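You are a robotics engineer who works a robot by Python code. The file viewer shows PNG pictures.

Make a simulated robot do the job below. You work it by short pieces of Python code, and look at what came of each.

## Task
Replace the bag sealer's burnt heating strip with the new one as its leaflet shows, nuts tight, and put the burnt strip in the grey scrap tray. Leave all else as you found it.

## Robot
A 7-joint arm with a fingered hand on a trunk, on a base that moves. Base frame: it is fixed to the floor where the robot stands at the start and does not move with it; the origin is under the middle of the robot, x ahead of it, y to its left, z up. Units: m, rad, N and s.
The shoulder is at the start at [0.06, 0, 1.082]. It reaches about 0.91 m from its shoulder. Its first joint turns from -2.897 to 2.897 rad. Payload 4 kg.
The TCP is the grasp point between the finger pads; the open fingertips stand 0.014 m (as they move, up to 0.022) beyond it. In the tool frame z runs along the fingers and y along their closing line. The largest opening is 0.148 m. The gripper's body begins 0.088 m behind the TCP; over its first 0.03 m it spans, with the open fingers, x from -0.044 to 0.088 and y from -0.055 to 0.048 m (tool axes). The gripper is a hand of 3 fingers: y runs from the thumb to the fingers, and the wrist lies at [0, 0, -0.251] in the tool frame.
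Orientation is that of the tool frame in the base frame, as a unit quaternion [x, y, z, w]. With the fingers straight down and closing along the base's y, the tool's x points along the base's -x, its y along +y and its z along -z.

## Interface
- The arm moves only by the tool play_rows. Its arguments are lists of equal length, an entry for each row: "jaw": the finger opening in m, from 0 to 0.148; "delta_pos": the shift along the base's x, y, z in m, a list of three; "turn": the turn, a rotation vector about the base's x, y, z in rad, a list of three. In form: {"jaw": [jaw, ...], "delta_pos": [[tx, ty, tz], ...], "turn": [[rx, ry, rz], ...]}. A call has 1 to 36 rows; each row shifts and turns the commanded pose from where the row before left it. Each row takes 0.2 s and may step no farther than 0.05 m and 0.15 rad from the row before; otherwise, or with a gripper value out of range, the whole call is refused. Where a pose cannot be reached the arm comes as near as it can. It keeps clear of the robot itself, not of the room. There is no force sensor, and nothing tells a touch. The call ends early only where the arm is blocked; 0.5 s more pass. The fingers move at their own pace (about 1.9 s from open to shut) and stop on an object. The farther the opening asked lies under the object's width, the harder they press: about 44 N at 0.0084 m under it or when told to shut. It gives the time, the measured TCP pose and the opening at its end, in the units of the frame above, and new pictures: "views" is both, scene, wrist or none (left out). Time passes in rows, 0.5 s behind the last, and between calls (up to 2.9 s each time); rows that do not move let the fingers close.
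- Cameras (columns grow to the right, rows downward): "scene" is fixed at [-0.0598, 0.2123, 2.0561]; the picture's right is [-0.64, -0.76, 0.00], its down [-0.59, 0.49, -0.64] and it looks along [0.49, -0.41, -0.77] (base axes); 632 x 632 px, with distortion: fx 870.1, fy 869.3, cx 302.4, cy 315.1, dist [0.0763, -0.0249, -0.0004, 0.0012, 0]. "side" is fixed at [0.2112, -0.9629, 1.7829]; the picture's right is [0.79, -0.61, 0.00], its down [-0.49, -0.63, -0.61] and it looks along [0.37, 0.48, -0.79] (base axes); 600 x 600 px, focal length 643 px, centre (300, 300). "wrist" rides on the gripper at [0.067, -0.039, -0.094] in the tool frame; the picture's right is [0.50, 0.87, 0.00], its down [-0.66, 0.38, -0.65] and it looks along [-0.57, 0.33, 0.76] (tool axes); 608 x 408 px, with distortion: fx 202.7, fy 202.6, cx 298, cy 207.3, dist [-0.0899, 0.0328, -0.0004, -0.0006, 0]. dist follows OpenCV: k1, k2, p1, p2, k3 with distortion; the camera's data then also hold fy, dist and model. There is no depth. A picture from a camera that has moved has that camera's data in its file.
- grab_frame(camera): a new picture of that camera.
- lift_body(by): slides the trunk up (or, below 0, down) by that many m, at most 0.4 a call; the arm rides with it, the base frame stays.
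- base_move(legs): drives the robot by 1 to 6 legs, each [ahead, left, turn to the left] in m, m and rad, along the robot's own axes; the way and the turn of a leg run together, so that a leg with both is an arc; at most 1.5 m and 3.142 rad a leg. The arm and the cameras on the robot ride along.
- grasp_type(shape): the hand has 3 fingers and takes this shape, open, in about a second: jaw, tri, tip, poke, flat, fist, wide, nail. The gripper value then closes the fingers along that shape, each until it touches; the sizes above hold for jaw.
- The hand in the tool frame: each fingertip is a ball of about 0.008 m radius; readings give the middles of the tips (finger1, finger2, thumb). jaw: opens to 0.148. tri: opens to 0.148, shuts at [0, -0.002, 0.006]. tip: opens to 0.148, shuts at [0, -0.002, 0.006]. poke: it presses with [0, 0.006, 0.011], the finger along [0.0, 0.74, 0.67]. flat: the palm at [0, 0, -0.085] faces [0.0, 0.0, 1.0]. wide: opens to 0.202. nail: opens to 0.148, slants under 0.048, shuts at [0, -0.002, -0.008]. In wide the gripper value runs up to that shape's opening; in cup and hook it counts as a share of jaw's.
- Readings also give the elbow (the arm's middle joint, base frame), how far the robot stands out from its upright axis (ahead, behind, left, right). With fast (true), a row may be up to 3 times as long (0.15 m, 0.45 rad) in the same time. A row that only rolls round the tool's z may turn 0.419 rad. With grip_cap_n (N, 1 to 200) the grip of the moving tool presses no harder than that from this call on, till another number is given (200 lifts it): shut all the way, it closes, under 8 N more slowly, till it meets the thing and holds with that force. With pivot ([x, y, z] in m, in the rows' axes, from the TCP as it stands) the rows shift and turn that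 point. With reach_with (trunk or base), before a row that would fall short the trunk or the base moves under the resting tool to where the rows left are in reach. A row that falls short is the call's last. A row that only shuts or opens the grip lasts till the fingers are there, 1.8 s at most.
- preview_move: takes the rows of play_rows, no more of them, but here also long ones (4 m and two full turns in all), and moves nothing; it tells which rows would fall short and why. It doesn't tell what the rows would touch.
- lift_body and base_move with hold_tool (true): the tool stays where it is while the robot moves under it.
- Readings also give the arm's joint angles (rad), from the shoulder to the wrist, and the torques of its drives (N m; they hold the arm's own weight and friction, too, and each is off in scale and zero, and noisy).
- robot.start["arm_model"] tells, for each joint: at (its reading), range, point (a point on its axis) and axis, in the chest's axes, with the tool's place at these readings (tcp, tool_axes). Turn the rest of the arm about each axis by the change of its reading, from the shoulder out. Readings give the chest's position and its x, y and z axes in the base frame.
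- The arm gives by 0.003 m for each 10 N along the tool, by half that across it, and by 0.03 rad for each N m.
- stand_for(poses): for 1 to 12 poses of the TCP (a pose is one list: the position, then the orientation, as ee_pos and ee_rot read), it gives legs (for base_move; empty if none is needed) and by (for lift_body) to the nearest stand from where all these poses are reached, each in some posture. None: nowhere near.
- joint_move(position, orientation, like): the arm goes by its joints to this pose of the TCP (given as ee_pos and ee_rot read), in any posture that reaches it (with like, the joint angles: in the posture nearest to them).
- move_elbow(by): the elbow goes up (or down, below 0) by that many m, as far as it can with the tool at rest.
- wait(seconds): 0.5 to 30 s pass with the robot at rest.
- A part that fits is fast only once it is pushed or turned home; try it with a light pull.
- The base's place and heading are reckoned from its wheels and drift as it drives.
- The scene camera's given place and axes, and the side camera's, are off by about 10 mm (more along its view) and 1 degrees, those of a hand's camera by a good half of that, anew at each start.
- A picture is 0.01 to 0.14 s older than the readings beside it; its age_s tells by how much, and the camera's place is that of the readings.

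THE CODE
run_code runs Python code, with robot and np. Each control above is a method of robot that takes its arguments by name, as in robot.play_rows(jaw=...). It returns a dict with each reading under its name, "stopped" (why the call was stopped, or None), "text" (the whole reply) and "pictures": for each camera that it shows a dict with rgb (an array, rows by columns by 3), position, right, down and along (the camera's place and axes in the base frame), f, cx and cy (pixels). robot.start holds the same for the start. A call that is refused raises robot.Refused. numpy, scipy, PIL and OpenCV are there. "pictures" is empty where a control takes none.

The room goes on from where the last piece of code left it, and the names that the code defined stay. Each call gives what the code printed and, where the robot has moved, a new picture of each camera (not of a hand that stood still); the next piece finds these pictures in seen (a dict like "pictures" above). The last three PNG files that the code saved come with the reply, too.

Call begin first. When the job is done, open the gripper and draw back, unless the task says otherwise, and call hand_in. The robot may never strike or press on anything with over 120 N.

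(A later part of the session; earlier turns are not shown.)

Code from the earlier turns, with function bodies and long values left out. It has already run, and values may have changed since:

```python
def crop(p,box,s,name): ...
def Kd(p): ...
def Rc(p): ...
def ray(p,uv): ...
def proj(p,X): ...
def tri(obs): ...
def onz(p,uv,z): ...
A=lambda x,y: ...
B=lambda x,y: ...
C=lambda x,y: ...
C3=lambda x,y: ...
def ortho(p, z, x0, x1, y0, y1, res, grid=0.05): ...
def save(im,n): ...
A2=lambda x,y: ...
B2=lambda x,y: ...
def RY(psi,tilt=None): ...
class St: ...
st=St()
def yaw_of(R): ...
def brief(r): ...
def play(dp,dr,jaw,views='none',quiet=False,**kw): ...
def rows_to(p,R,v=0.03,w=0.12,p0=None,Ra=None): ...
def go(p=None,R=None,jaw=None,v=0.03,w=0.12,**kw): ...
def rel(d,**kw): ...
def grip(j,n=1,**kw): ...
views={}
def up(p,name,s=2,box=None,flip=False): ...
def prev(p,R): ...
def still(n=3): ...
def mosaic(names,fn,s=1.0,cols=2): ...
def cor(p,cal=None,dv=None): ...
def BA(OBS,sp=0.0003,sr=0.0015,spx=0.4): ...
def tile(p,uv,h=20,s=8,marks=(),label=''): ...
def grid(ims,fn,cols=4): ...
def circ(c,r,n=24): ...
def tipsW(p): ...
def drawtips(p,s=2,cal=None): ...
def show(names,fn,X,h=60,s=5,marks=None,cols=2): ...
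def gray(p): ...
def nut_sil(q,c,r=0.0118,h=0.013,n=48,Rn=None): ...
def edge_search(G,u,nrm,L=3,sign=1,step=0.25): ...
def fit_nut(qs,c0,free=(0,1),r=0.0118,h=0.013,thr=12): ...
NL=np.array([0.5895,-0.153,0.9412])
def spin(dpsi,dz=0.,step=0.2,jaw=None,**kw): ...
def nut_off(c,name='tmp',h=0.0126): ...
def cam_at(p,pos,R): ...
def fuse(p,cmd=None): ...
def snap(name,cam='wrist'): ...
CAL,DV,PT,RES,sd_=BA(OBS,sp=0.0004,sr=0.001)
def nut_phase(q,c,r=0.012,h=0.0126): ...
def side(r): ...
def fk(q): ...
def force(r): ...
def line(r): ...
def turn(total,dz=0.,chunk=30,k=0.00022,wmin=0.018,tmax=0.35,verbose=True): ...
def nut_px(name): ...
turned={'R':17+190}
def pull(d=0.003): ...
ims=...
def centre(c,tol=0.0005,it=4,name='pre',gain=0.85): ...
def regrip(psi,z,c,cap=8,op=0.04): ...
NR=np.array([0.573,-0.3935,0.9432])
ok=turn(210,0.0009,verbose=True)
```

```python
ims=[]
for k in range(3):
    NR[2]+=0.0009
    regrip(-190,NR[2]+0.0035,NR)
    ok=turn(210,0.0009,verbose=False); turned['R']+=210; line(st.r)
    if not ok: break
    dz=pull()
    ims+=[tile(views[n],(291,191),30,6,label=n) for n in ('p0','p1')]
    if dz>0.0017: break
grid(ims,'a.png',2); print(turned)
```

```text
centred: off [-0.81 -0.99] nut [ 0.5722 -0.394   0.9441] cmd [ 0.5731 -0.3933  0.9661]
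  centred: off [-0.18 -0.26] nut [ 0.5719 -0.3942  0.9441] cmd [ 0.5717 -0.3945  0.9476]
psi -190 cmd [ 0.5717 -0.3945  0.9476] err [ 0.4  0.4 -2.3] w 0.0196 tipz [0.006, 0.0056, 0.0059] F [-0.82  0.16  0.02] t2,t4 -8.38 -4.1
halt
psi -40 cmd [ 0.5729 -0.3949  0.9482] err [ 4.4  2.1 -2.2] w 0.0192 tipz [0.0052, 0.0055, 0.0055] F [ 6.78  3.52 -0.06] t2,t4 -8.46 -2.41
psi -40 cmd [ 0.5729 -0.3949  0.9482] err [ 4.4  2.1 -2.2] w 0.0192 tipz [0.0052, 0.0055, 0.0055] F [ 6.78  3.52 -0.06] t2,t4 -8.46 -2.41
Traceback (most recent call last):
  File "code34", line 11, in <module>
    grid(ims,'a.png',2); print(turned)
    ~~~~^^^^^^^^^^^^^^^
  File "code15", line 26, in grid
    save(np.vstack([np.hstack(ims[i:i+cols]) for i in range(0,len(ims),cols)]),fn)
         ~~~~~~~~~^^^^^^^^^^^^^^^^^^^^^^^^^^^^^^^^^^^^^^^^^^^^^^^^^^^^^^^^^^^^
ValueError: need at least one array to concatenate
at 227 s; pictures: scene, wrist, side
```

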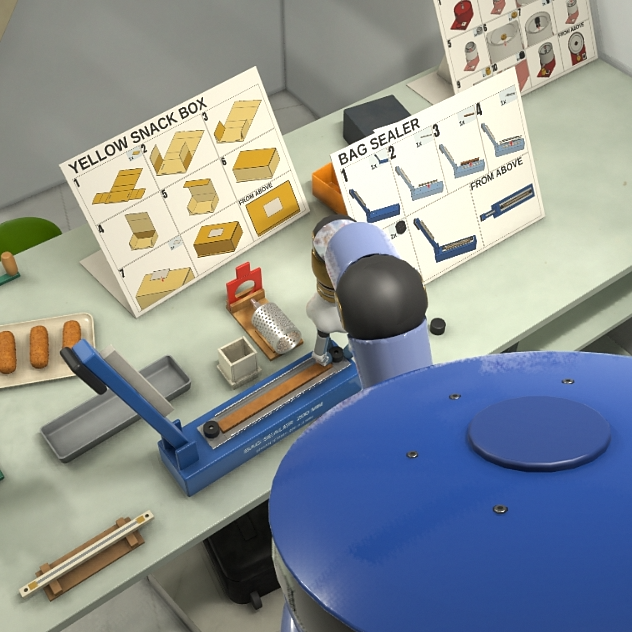

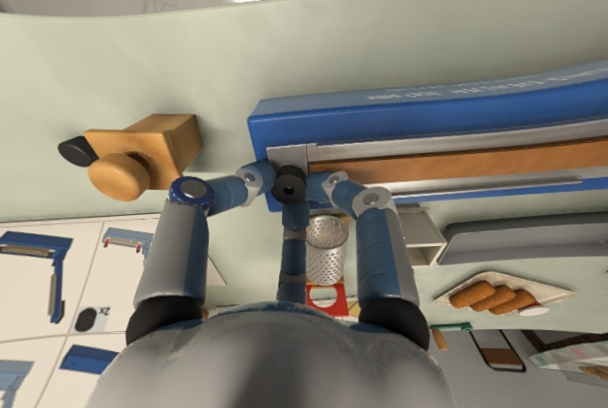

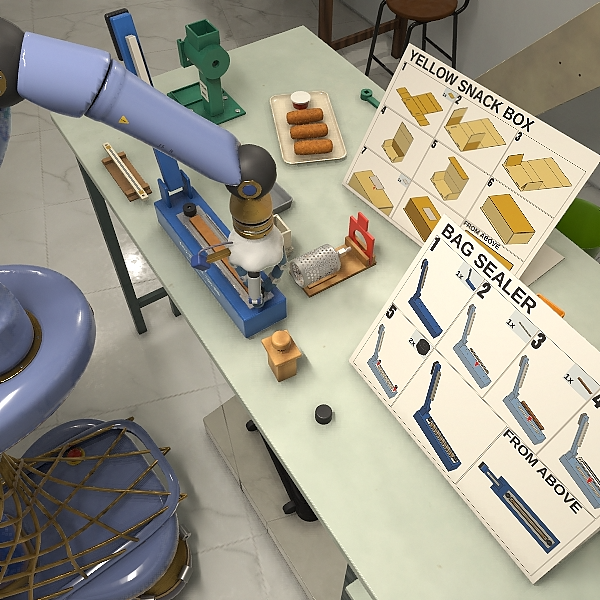

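```python
turned['R']-=60
def sync(n=2,axes=(0,1,2)):
    # set my count of the commanded pose to the mean of some readings in free air
    ps=[]
    for i in range(n):
        rel([0,0,0.0002 if i%2==0 else -0.0002],quiet=True); p=snap('sync'); ps+= [p['raw'][0]-st.p,p['raw'][1]-st.p]
    b=np.mean(ps,0)
    for a in axes: st.p[a]+=b[a]
    return b
def regrip(psi,z,c,cap=8,op=0.04):
    if abs(st.jaw-op)>0.004: grip(op,1,quiet=True,grip_cap_n=cap)
    go([st.p[0],st.p[1],max(st.p[2],c[2]+0.022)],v=0.012,quiet=True)
    go([c[0],c[1],c[2]+0.022],quiet=True)
    if abs(psi-st.psi)>0.01: spin(psi-st.psi,step=0.2)
    print('  bias',sync(2,(2,))*1000)
    centre(c,tol=0.0015,it=3)
    go([st.p[0],st.p[1],z],v=0.006,quiet=True)
    centre(c)
    grip(0.0,1,quiet=True,grip_cap_n=cap); line(st.r)
    if not 0.0185<st.r['grip_width']<0.0235 or np.hypot(*force(st.r)[:2])>5: raise RuntimeError('bad grip')
NR[2]=0.9445
regrip(-190,NR[2]+0.0035,NR)
ok=turn(210,0.0009,verbose=True); turned['R']+=210
if ok: pull()
grid([tile(views[n],(291,191),30,8,label=n) for n in ('p0','p1')],'a.png',2); print(turned)
```

```text
bias [ 1.2408 -0.6174 -3.3571]
  centred: off [-0.17  0.57] nut [ 0.5729 -0.3938  0.9445] cmd [ 0.5723 -0.3939  0.9631]
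  centred: off [-0.02 -0.08] nut [ 0.5734 -0.3926  0.9445] cmd [ 0.5724 -0.3925  0.948 ]
psi -190 cmd [ 0.5724 -0.3925  0.948 ] err [0.8 0.6 0.3] w 0.021 tipz [0.0042, 0.0052, 0.0059] F [-0.41  0.62 -0.06] t2,t4 -7.88 -3.84
psi -160 cmd [ 0.5724 -0.3925  0.9481] err [ 0.7  0.6 -0.1] w 0.0209 tipz [0.0058, 0.0052, 0.0059] F [-0.13  0.74 -0.04] t2,t4 -8.34 -4.22
psi -130 cmd [ 0.5724 -0.3925  0.9483] err [ 0.4  1.8 -0.4] w 0.0216 tipz [0.0058, 0.0053, 0.0059] F [-1.29 -1.13  0.  ] t2,t4 -9.15 -4.79
psi -100 cmd [ 0.5721 -0.3927  0.9484] err [-0.1 -0.1 -0.4] w 0.0215 tipz [0.0059, 0.0048, 0.005] F [-2.71  2.29  0.02] t2,t4 -9.45 -5.41
psi -70 cmd [ 0.5715 -0.3922  0.9485] err [ 0.1 -0.9 -0.6] w 0.0215 tipz [0.0059, 0.0052, 0.005] F [-2.3  -1.8  -0.05] t2,t4 -9.3 -4.66
psi -40 cmd [ 0.571  -0.3926  0.9486] err [ 0.2 -2.5  1. ] w 0.0215 tipz [0.0051, 0.0052, 0.0049] F [-1.3  -3.57 -0.1 ] t2,t4 -8.64 -3.76
psi -10 cmd [ 0.5707 -0.3934  0.9488] err [-0.3 -1.9  0. ] w 0.0214 tipz [0.0051, 0.0065, 0.0049] F [ 0.78 -3.14 -0.07] t2,t4 -8.83 -3.29
psi 20 cmd [ 0.5709 -0.3941  0.9489] err [ 2.  -1.  -0.4] w 0.0201 tipz [0.0051, 0.0065, 0.0052] F [ 1.31 -1.86 -0.05] t2,t4 -8.66 -3.3
psi 20 cmd [ 0.5709 -0.3941  0.9519] err [ 2.7 -0.5 -3. ] w 0.0197 tipz [0.0049, 0.0065, 0.0052] F [ 1.32 -1.42  0.02] t2,t4 -10.08 -4.61
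pull: px [291.5517 193.28  ] [291.5598 193.0272] hand rose 1.1 mm
{'R': 987}
at 246 s; pictures: scene, wrist, side, a.png
```

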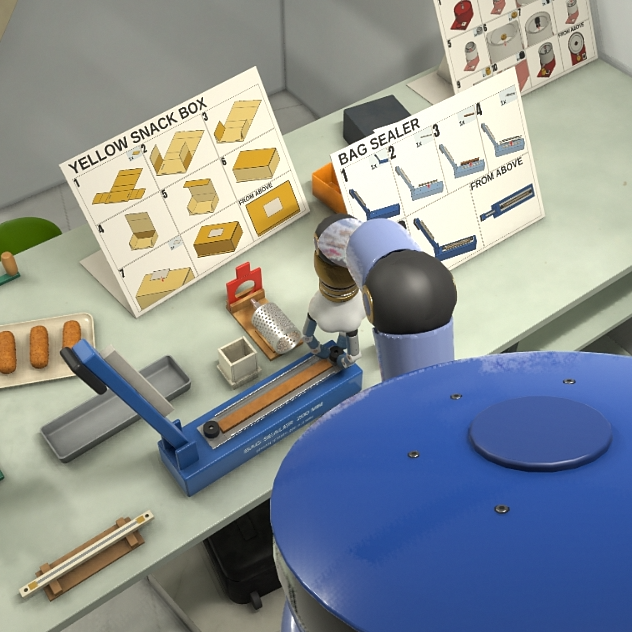

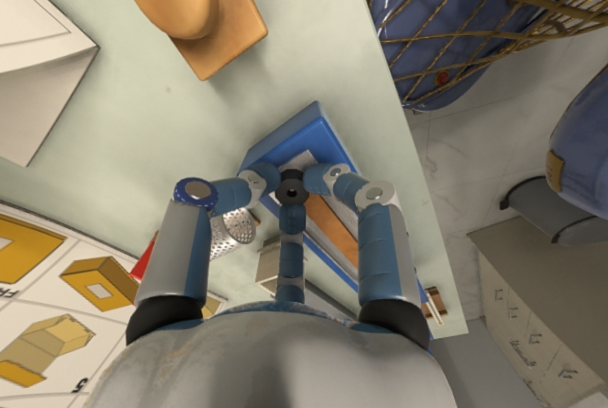

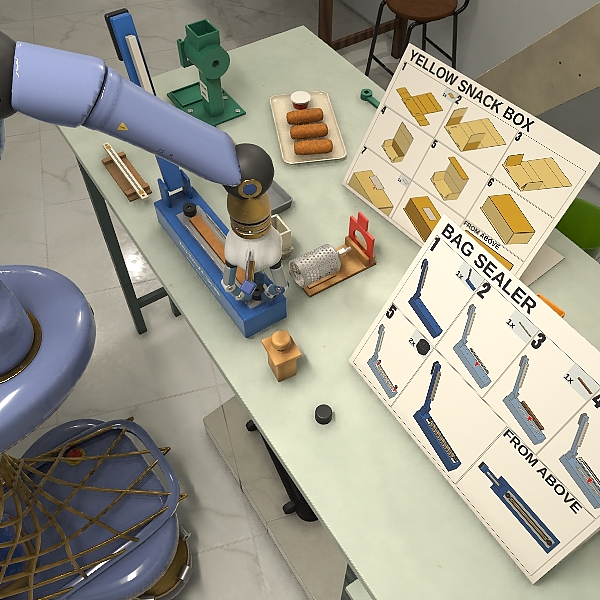

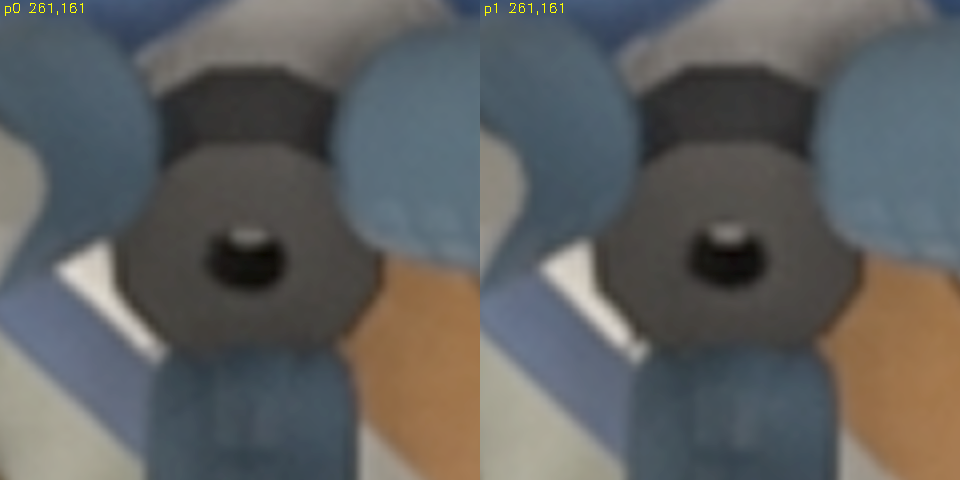

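```python
def regrip(psi,dz,c,cap=8,op=0.04,zmin=0.9462,meas=True):
    if abs(st.jaw-op)>0.004: grip(op,1,quiet=True,grip_cap_n=cap)
    go([st.p[0],st.p[1],max(st.p[2],c[2]+0.022)],v=0.012,quiet=True)
    go([c[0],c[1],max(st.p[2],c[2]+0.022)],quiet=True)
    b0=sync(2,(2,)); qa=cor(snap('ha')); big=abs(psi-st.psi)>100
    if abs(psi-st.psi)>0.01: spin(psi-st.psi,step=0.2)
    b1=sync(2,(2,)); qb=cor(snap('hb'))
    if big and meas:
        x,m,n=fit_nut([qa,qb],c,free=(0,1,2),r=0.012,h=0.0126); print('  two-view nut',x[:3],'res %.2f'%m,n,'bias z',b0[2]*1000,b1[2]*1000)
        if m<0.45 and abs(x[2]-c[2])<0.003: c[2]=0.5*(c[2]+x[2])
    centre(c,tol=0.0015,it=3)
    go([st.p[0],st.p[1],max(zmin,c[2]+dz)],v=0.006,quiet=True)
    centre(c)
    grip(0.0,1,quiet=True,grip_cap_n=cap); line(st.r)
    if not 0.0185<st.r['grip_width']<0.0235 or np.hypot(*force(st.r)[:2])>5: raise RuntimeError('bad grip')
NR[2]=0.9455
ims=[]
for k in range(2):
    regrip(-230,0.0025,NR)
    ok=turn(255,0.0009,verbose=False); turned['R']+=255; line(st.r); NR[2]+=0.0009
    if not ok: break
    dz=pull()
    ims+=[tile(views[n],(291,191),30,7,label=n) for n in ('p0','p1')]
    if dz>0.0019: break
if ims: grid(ims,'a.png',2)
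print(turned)
```

```text
two-view nut [ 0.5725 -0.3934  0.9452] res 0.25 99 bias z -0.03244152182899085 -0.3765368905279953
  centred: off [-0.49 -0.06] nut [ 0.5727 -0.3938  0.9454] cmd [ 0.573  -0.3932  0.9671]
  centred: off [-0.18  0.19] nut [ 0.5733 -0.3935  0.9454] cmd [ 0.5725 -0.3936  0.9479]
psi -230 cmd [ 0.5725 -0.3936  0.9479] err [ 1.4 -0.3  0.2] w 0.0179 tipz [0.0058, 0.0065, 0.0066] F [-1.13  1.2  -0.03] t2,t4 -8.25 -3.89
Traceback (most recent call last):
  File "code36", line 20, in <module>
    regrip(-230,0.0025,NR)
    ~~~~~~^^^^^^^^^^^^^^^^
  File "code36", line 16, in regrip
    if not 0.0185<st.r['grip_width']<0.0235 or np.hypot(*force(st.r)[:2])>5: raise RuntimeError('bad grip')
                                                                             ^^^^^^^^^^^^^^^^^^^^^^^^^^^^^^
RuntimeError: bad grip
at 259 s; pictures: scene, wrist, side
```

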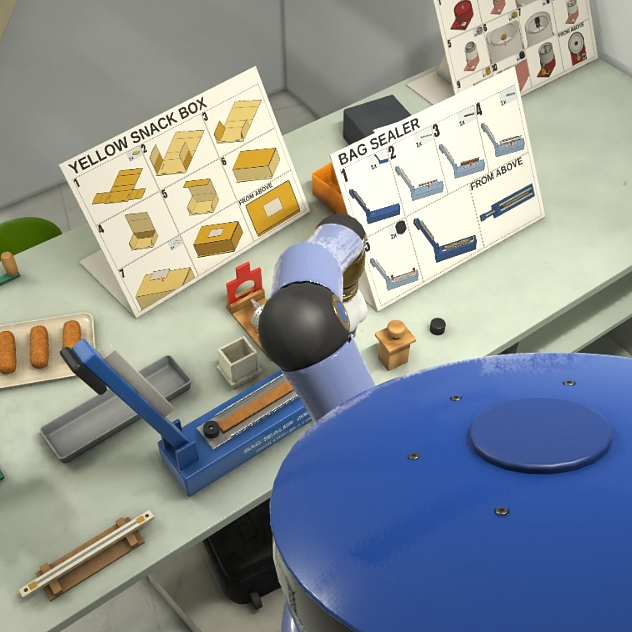

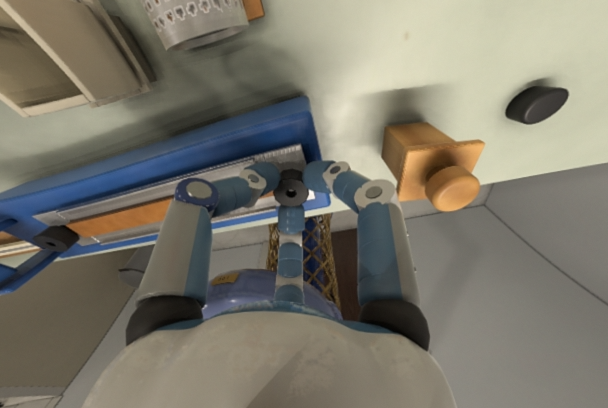

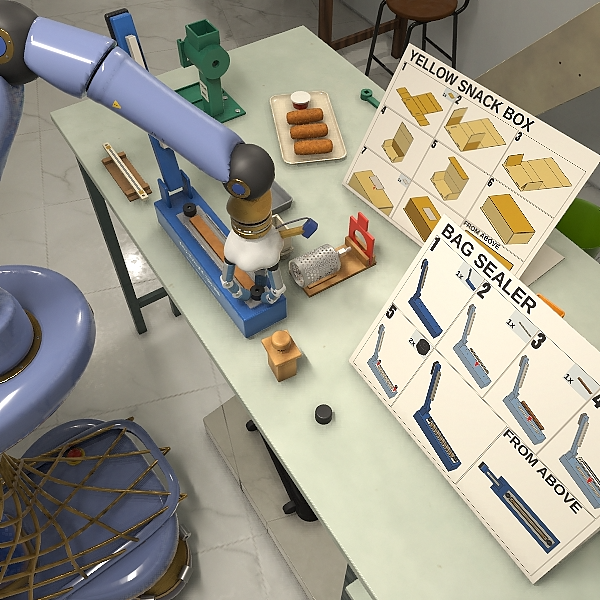

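```python
def regrip(psi,dz,c,cap=8,op=0.04,zmin=0.9462,meas=True):
    if abs(st.jaw-op)>0.004: grip(op,1,quiet=True,grip_cap_n=cap)
    go([st.p[0],st.p[1],max(st.p[2],c[2]+0.022)],v=0.012,quiet=True)
    go([c[0],c[1],max(st.p[2],c[2]+0.022)],quiet=True)
    b0=sync(2,(2,)); qa=cor(snap('ha')); big=abs(psi-st.psi)>100
    if abs(psi-st.psi)>0.01: spin(psi-st.psi,step=0.2)
    b1=sync(2,(2,)); qb=cor(snap('hb'))
    if big and meas:
        x,m,n=fit_nut([qa,qb],c,free=(0,1,2),r=0.012,h=0.0126); print('  two-view nut',x[:3],'res %.2f'%m,n,'bias z %.1f %.1f'%(b0[2]*1000,b1[2]*1000))
        if m<0.45 and abs(x[2]-c[2])<0.003: c[2]=0.5*(c[2]+x[2])
    centre(c,tol=0.0015,it=3)
    go([st.p[0],st.p[1],max(zmin,c[2]+dz)],v=0.006,quiet=True)
    centre(c)
    grip(0.0,1,quiet=True,grip_cap_n=cap); line(st.r)
    if not 0.017<st.r['grip_width']<0.0235 or np.hypot(*force(st.r)[:2])>5: raise RuntimeError('bad grip')
ims=[]
for k in range(2):
    if k: regrip(-230,0.0025,NR)
    ok=turn(255,0.0009,verbose=False,wmin=0.0165); turned['R']+=255; line(st.r); NR[2]+=0.0009
    if not ok: break
    dz=pull()
    ims+=[tile(views[n],(291,191),30,7,label=n) for n in ('p0','p1')]
    if dz>0.0019: break
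if ims: grid(ims,'a.png',2)
print(turned)
```

```text
psi 25 cmd [ 0.5724 -0.3938  0.9488] err [ 0.9  1.5 -0.8] w 0.0177 tipz [0.0052, 0.0068, 0.0061] F [ 1.76 -1.3   0.01] t2,t4 -8.32 -3.1
psi 25 cmd [ 0.5724 -0.3938  0.9518] err [ 1.3 -0.4 -2.2] w 0.0165 tipz [0.0059, 0.0068, 0.0065] F [ 2.31  0.59 -0.03] t2,t4 -10.56 -4.86
pull: px [290.7479 192.6817] [290.5379 192.2896] hand rose 1.2 mm
  two-view nut [ 0.5731 -0.3932  0.9453] res 0.14 97 bias z -1.2 0.9
  centred: off [-0.58 -0.03] nut [ 0.5733 -0.3933  0.9458] cmd [ 0.5731 -0.3935  0.9681]
  centred: off [-0.13 -0.37] nut [ 0.5733 -0.3943  0.9458] cmd [ 0.5731 -0.3935  0.9483]
psi -230 cmd [ 0.5731 -0.3935  0.9483] err [ 0.6 -0.6 -0.4] w 0.0184 tipz [0.0061, 0.0069, 0.0055] F [-0.74 -0.28  0.  ] t2,t4 -8.11 -3.97
psi 25 cmd [ 0.5723 -0.393   0.9492] err [ 0.1 -0.7 -1.2] w 0.0192 tipz [0.0058, 0.0061, 0.0049] F [-0.04 -0.17  0.04] t2,t4 -8.41 -4.15
psi 25 cmd [ 0.5723 -0.393   0.9522] err [ 0.6 -0.8 -1.1] w 0.0192 tipz [0.0058, 0.0061, 0.0049] F [ 0.5  -0.5   0.05] t2,t4 -8.69 -4.08
pull: px [290.4188 194.0597] [290.2155 194.1057] hand rose 3.8 mm
{'R': 1497}
at 294 s; pictures: scene, wrist, side, a.png
```

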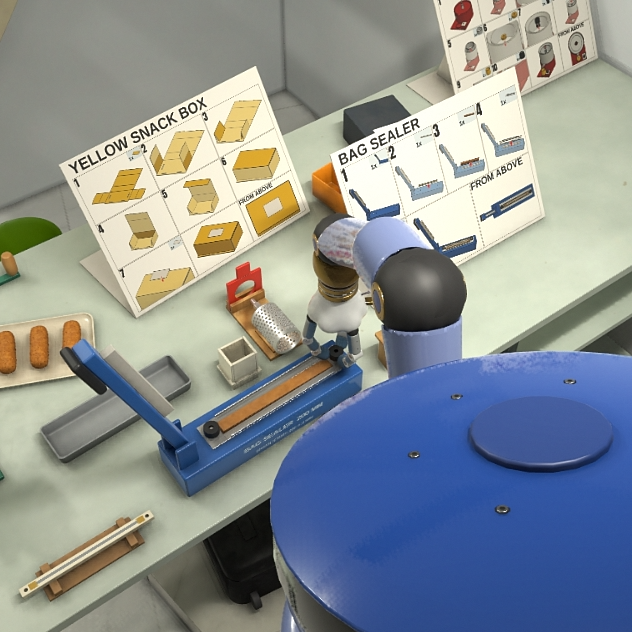

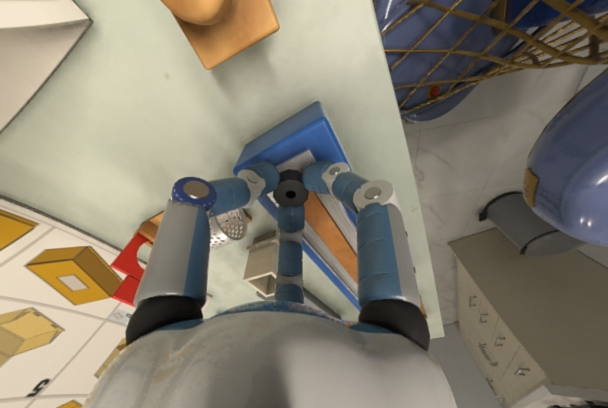

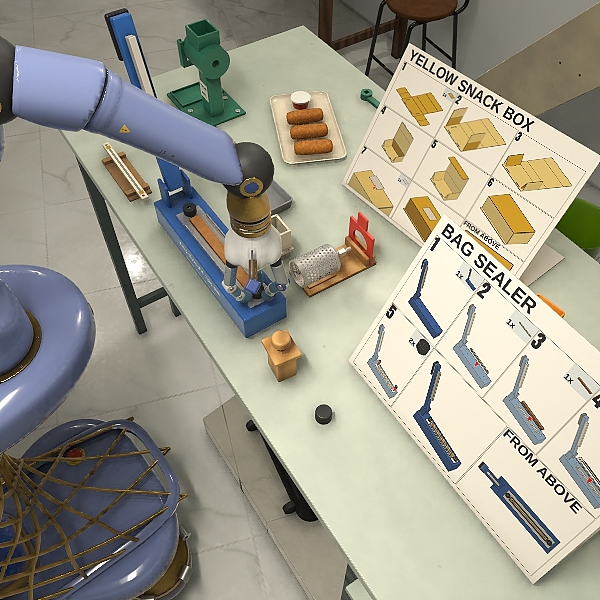

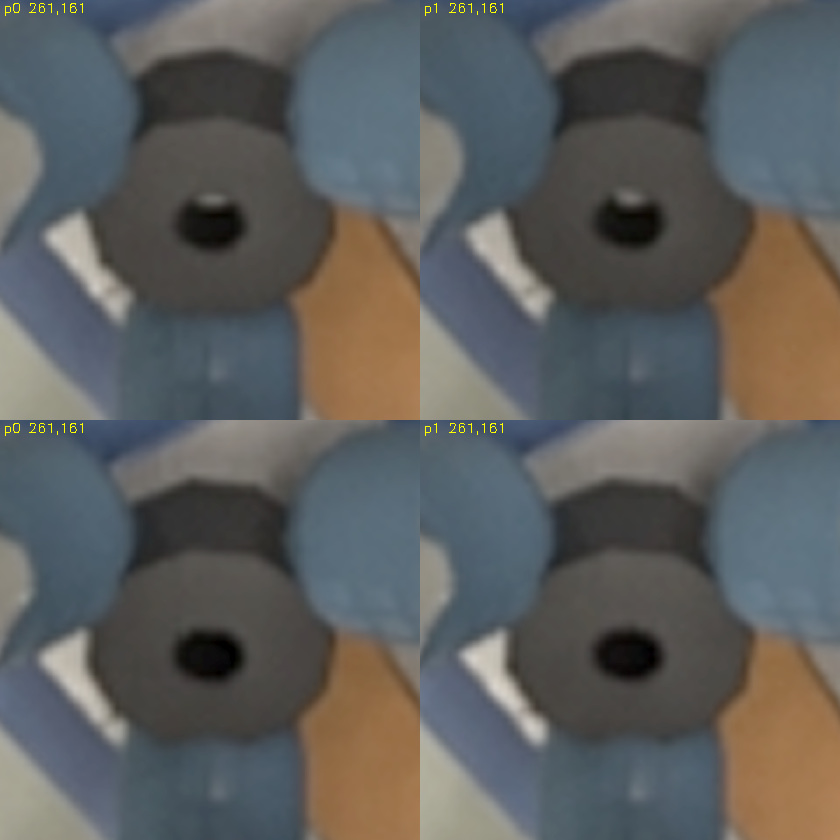

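```python
for i in range(4):
    rel([0,0,0.005],v=0.0025,quiet=True); line(st.r)
    if np.hypot(*force(st.r)[:2])>4: break
p=snap('liftR'); print(nut_px('liftR'),st.r['fingertips'],st.r['joint angles'])
save(tile(views['liftR'],(291,175),60,7),'a.png')
```

```text
psi 25 cmd [ 0.5723 -0.393   0.9572] err [-0.2  0.3 -1.1] w 0.0192 tipz [0.0058, 0.0061, 0.0049] F [ 0.21 -0.19 -0.01] t2,t4 -8.72 -4.26
psi 25 cmd [ 0.5723 -0.393   0.9622] err [ 0.   0.1 -1.7] w 0.0192 tipz [0.0058, 0.0061, 0.0049] F [0.2  0.07 0.  ] t2,t4 -8.66 -4.35
psi 25 cmd [ 0.5723 -0.393   0.9672] err [ 0.8 -0.  -1.2] w 0.0192 tipz [0.0058, 0.0061, 0.0049] F [ 0.06  0.05 -0.01] t2,t4 -8.67 -4.37
psi 25 cmd [ 0.5723 -0.393   0.9722] err [0.1 0.3 0. ] w 0.0192 tipz [0.0058, 0.0061, 0.0049] F [0.17 0.   0.01] t2,t4 -8.47 -4.45
(array([290.1626, 194.0275]), array([1.7018, 1.225 ]), 44) [[0.0143, 0.0084, 0.0058], [-0.0144, 0.0089, 0.0061], [0.0004, -0.0167, 0.0049]] [0.517, 0.363, 0.068, 1.843, -0.033, 0.935, -2.436]
at 296 s; pictures: scene, wrist, side, a.png
```

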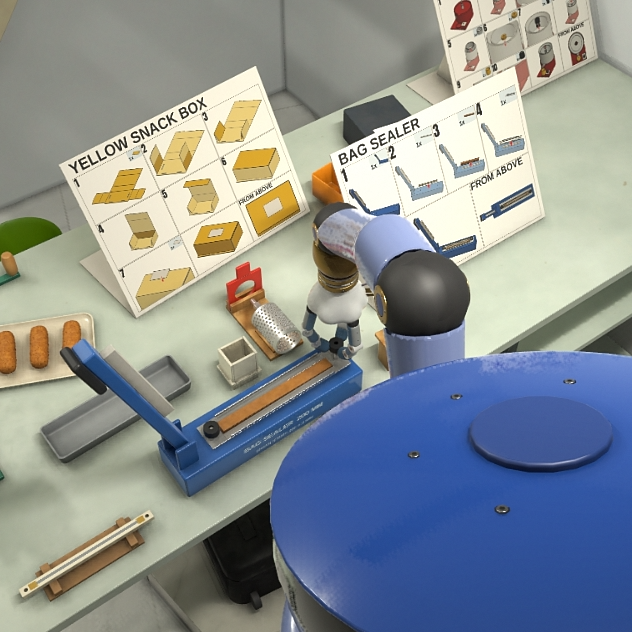

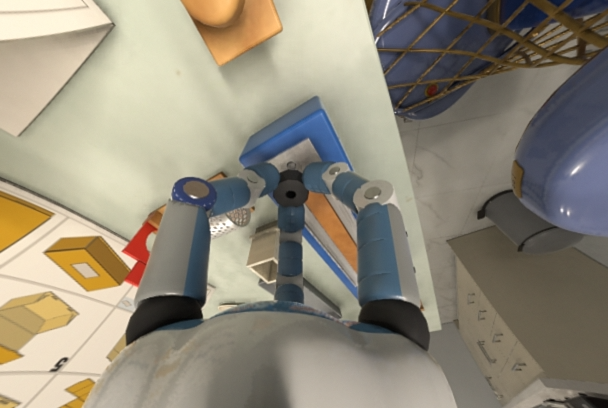

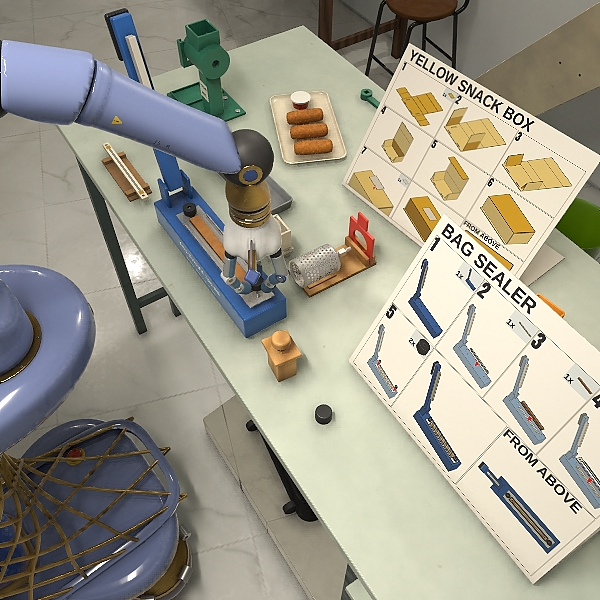

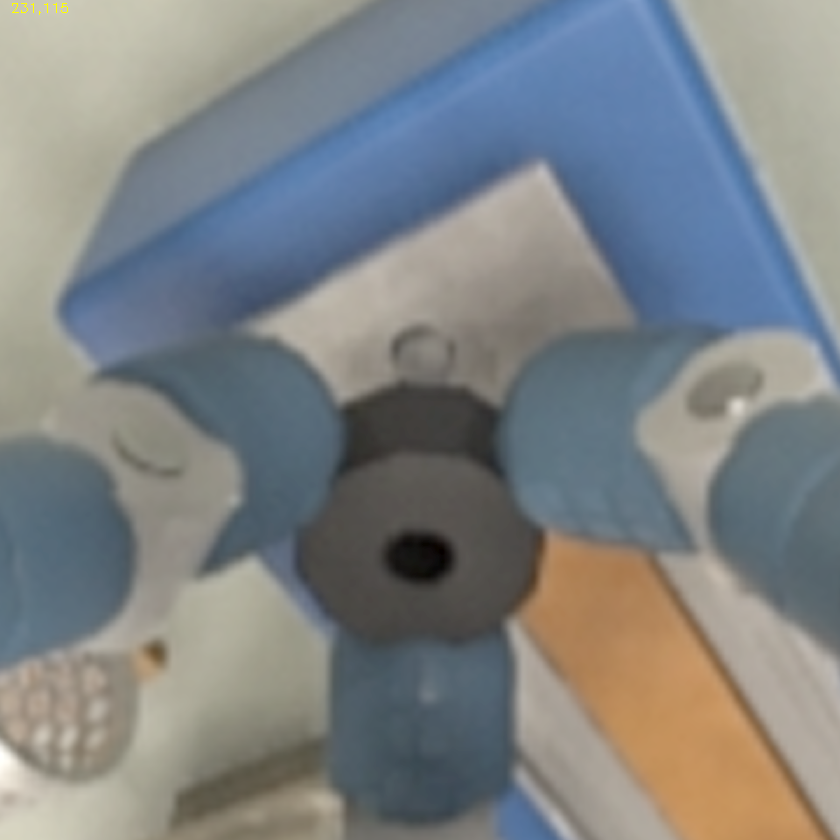

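```python
def goP(p,psi=None,**kw):
    if psi is None: psi=st.psi
    d=np.array(p)-st.p; a=np.radians(psi-st.psi); v=kw.pop('v',0.025); w=kw.pop('w',0.12); jaw=kw.pop('jaw',st.jaw)
    n=int(max(1,np.ceil(np.linalg.norm(d)/v-1e-9),np.ceil(abs(a)/w-1e-9)))
    r=play([d/n]*n,[np.array([0,0,a/n])]*n,[jaw]*n,quiet=True,**kw); st.psi=psi; return r
def touch(zmin,step=0.001,thr=0.55,verbose=True):
    base=[st.r['joint torques'][3]];b2=[st.r['joint torques'][1]]
    while st.p[2]-step>=zmin-1e-6:
        r=rel([0,0,-step],quiet=True)
        if verbose: line(r)
        t4=r['joint torques'][3];t2=r['joint torques'][1]
        if t4-np.median(base)>thr and t2-np.median(b2)>thr*0.8: return True
        base.append(t4);b2.append(t2)
    return False
goP([st.p[0],st.p[1],1.0]); goP([0.565,-0.685,1.0],-30); goP([0.565,-0.685,0.892],v=0.015); print(sync()*1000); brief(st.r)
goP([0.565,-0.685,0.883],v=0.004)
print(touch(0.873))
save(tile(snap('tmp'),(291,175),60,7),'a.png')
```

```text
[ 1.4664  0.7138 -1.0404]
t 302.7 pos [0.5663, -0.6841, 0.8908] yaw -30.1 zax [ 0.  0. -1.] w 0.0193 q [0.824, 1.016, -0.178, 0.946, 0.162, 1.19, -2.025] stop None
psi -30 cmd [ 0.565 -0.685  0.882] err [-2.   0.  -1.8] w 0.0192 tipz [0.0058, 0.0061, 0.0055] F [ 0.01  0.14 -0.  ] t2,t4 -13.86 -4.43
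psi -30 cmd [ 0.565 -0.685  0.881] err [-0.3  0.4 -0.3] w 0.0193 tipz [0.0058, 0.0061, 0.0055] F [-0.05  0.3  -0.  ] t2,t4 -13.73 -4.72
psi -30 cmd [ 0.565 -0.685  0.88 ] err [-1.7 -0.5 -0.8] w 0.0193 tipz [0.0058, 0.0061, 0.0055] F [ 0.03  0.11 -0.  ] t2,t4 -13.92 -4.39
psi -30 cmd [ 0.565 -0.685  0.879] err [-1.7 -0.5  0. ] w 0.0193 tipz [0.0058, 0.0061, 0.0055] F [0.07 0.05 0.  ] t2,t4 -13.46 -4.65
psi -30 cmd [ 0.565 -0.685  0.878] err [-1.2 -0.2  1.4] w 0.0194 tipz [0.0058, 0.0061, 0.0055] F [-0.08  0.46  0.01] t2,t4 -12.39 -4.11
psi -30 cmd [ 0.565 -0.685  0.877] err [-1.2 -0.2  2.1] w 0.0196 tipz [0.0058, 0.0061, 0.0055] F [-0.1   0.49  0.01] t2,t4 -11.87 -3.5
True
at 307 s; pictures: scene, wrist, side, a.png
```

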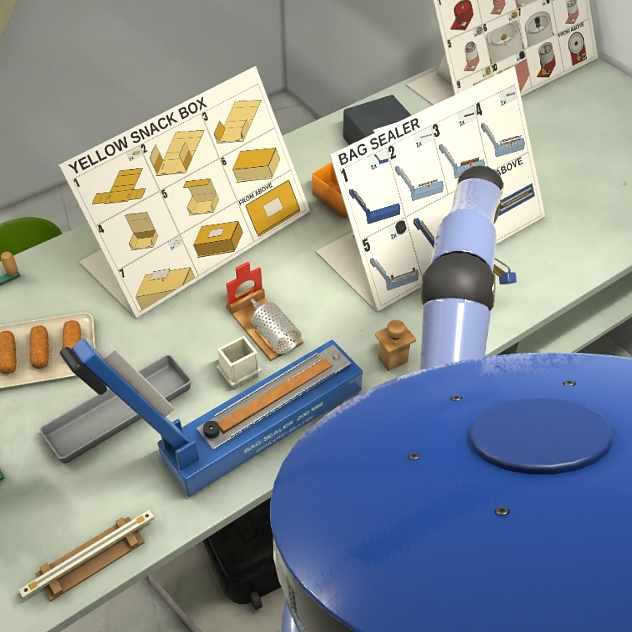

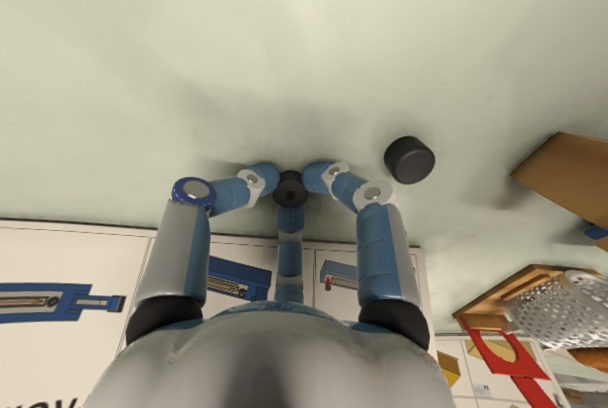

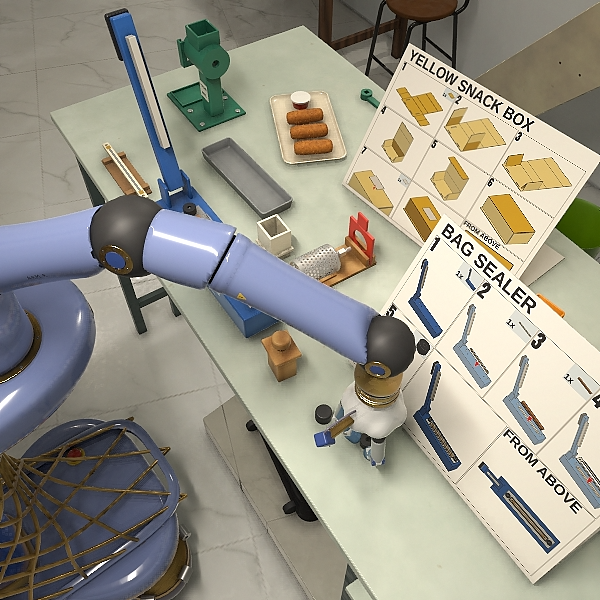

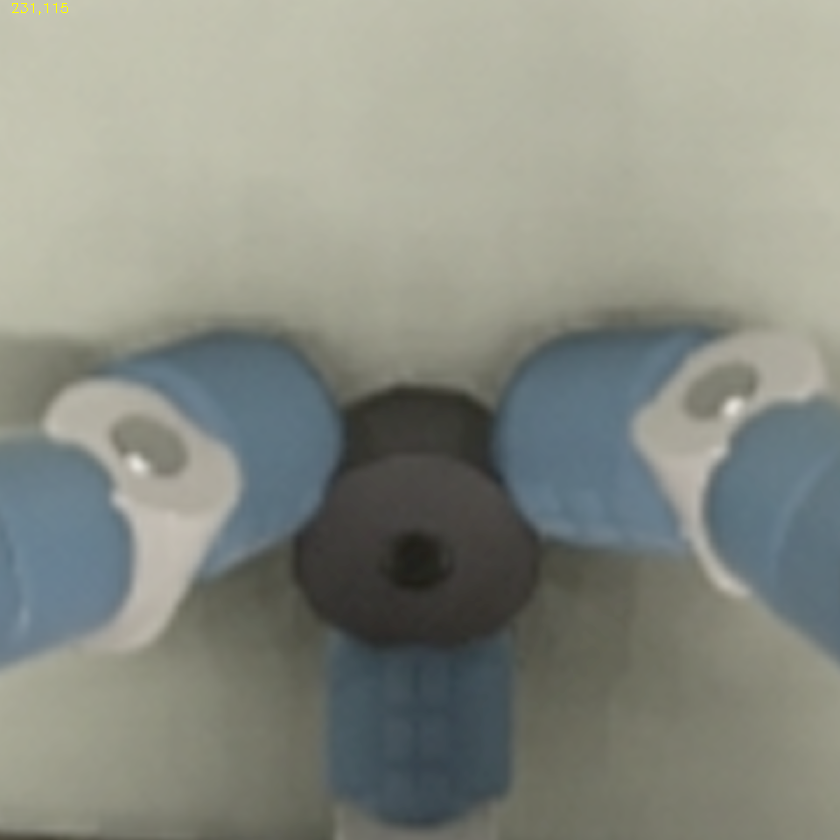

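```python
rel([0,0,0.0015],quiet=True); grip(0.04,1,quiet=True); goP([0.565,-0.685,0.90],v=0.006); p=snap('parkR')
PR=fit_nut([cor(p)],np.array([0.565,-0.685,0.8775]),r=0.012,h=0.0126); print(PR); PR=PR[0][:3]
goP([0.565,-0.685,1.0]); goP([0.58,-0.25,1.0],0); goP([0.589,-0.19,0.975],0,v=0.015); print(sync()*1000); brief(st.r); p=snap('L0')
print(fit_nut([cor(p)],NL,r=0.012,h=0.0126))
up(p,'a.png',2)
s2=robot.grab_frame(camera='scene')['pictures']['scene']; crop(s2,(60,260,340,480),4,'b.png')
```

```text
(array([ 0.5661, -0.6843,  0.8775,  0.012 ,  0.0126]), 0.21905249971458443, 50)
[-2.195   0.1145 -0.7531]
t 317.1 pos [0.5868, -0.1892, 0.9739] yaw -0.2 zax [-0.002  0.    -1.   ] w 0.0381 q [0.099, 0.283, 0.143, 1.951, -0.051, 0.915, -1.496] stop None
(array([ 0.5898, -0.1547,  0.9412,  0.012 ,  0.0126]), 0.1511677093376228, 34)
at 317 s; pictures: scene, wrist, side, a.png, b.png
```

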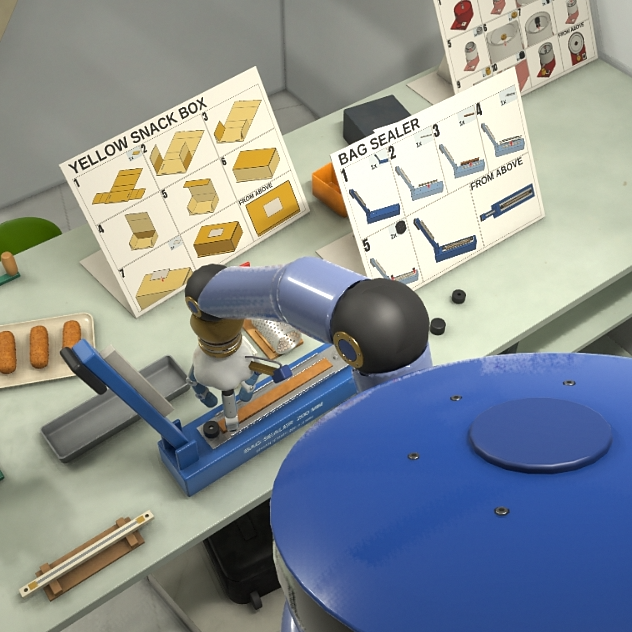

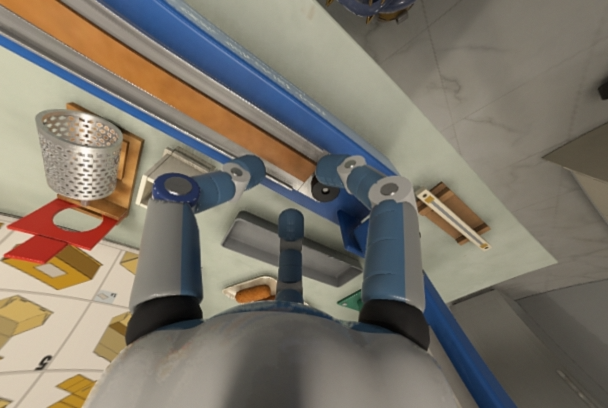

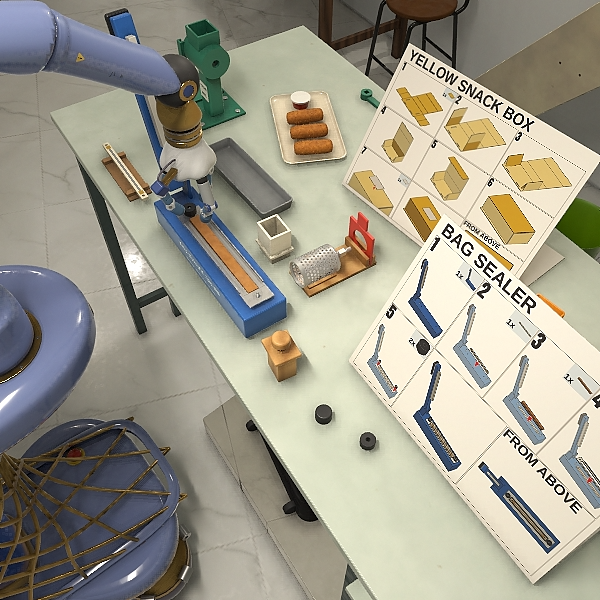

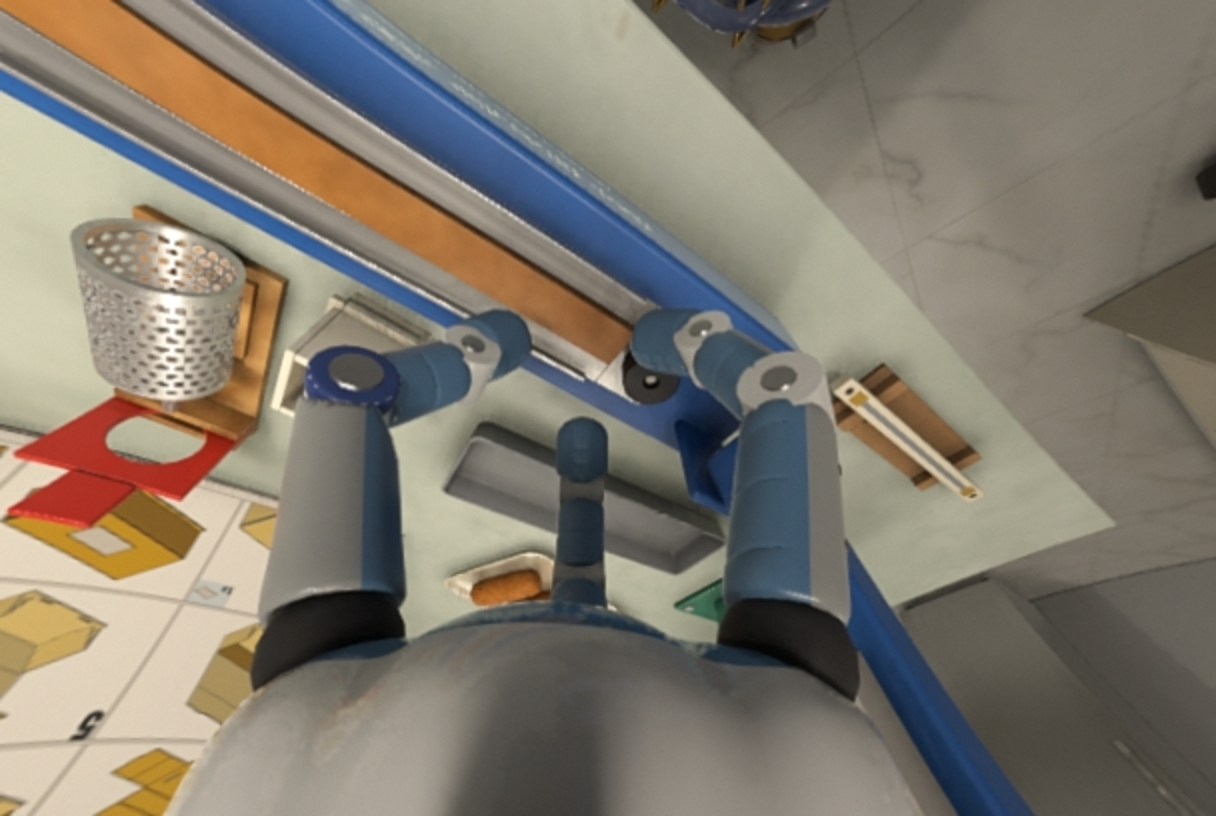

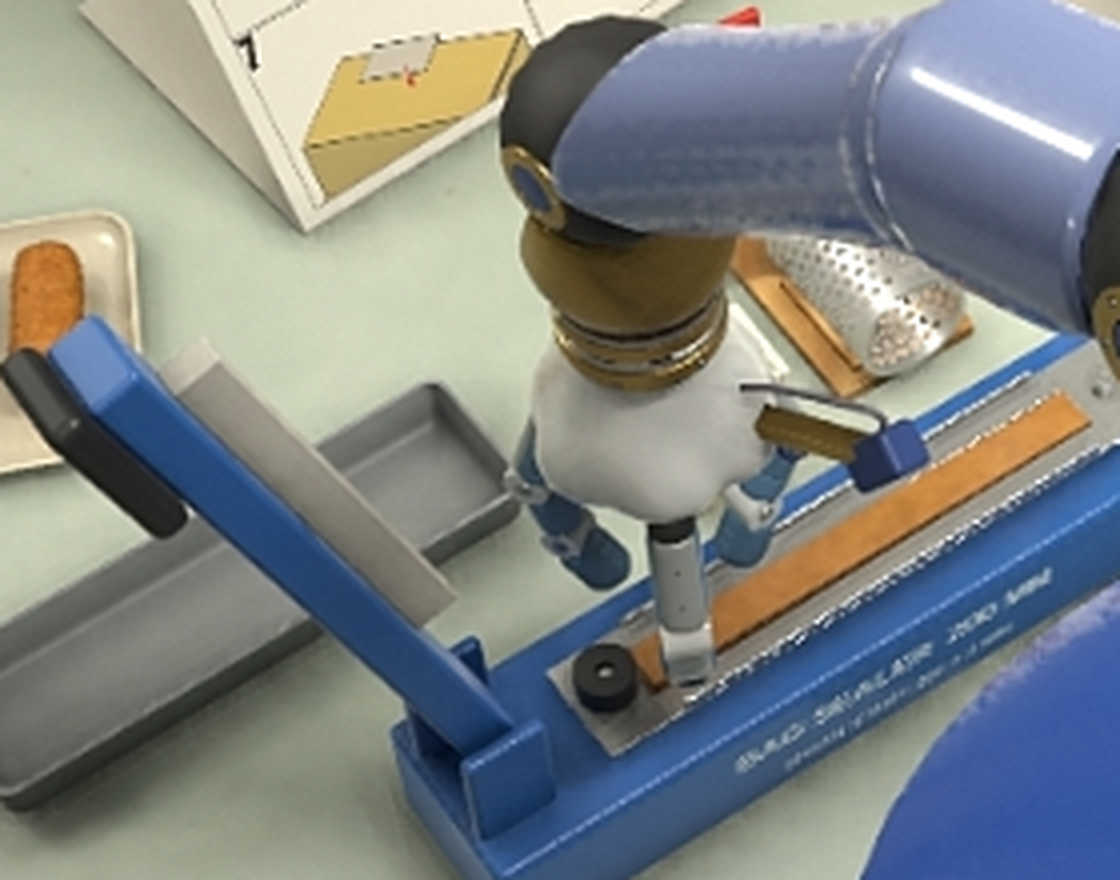

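```python
grid([tile(cor(views[n],CAL,DV.get(n)),c,50,6,label=n) for n,c in (('t5',(305,205)),('c6',(325,260)),('c5',(465,160)),('t2',(520,240)))],'a.png',2)
grid([tile(views[n],(365,185),55,6,label=n) for n in ('liftR','L0')],'b.png',2)
```

```text
at 317 s; pictures: a.png, b.png
```

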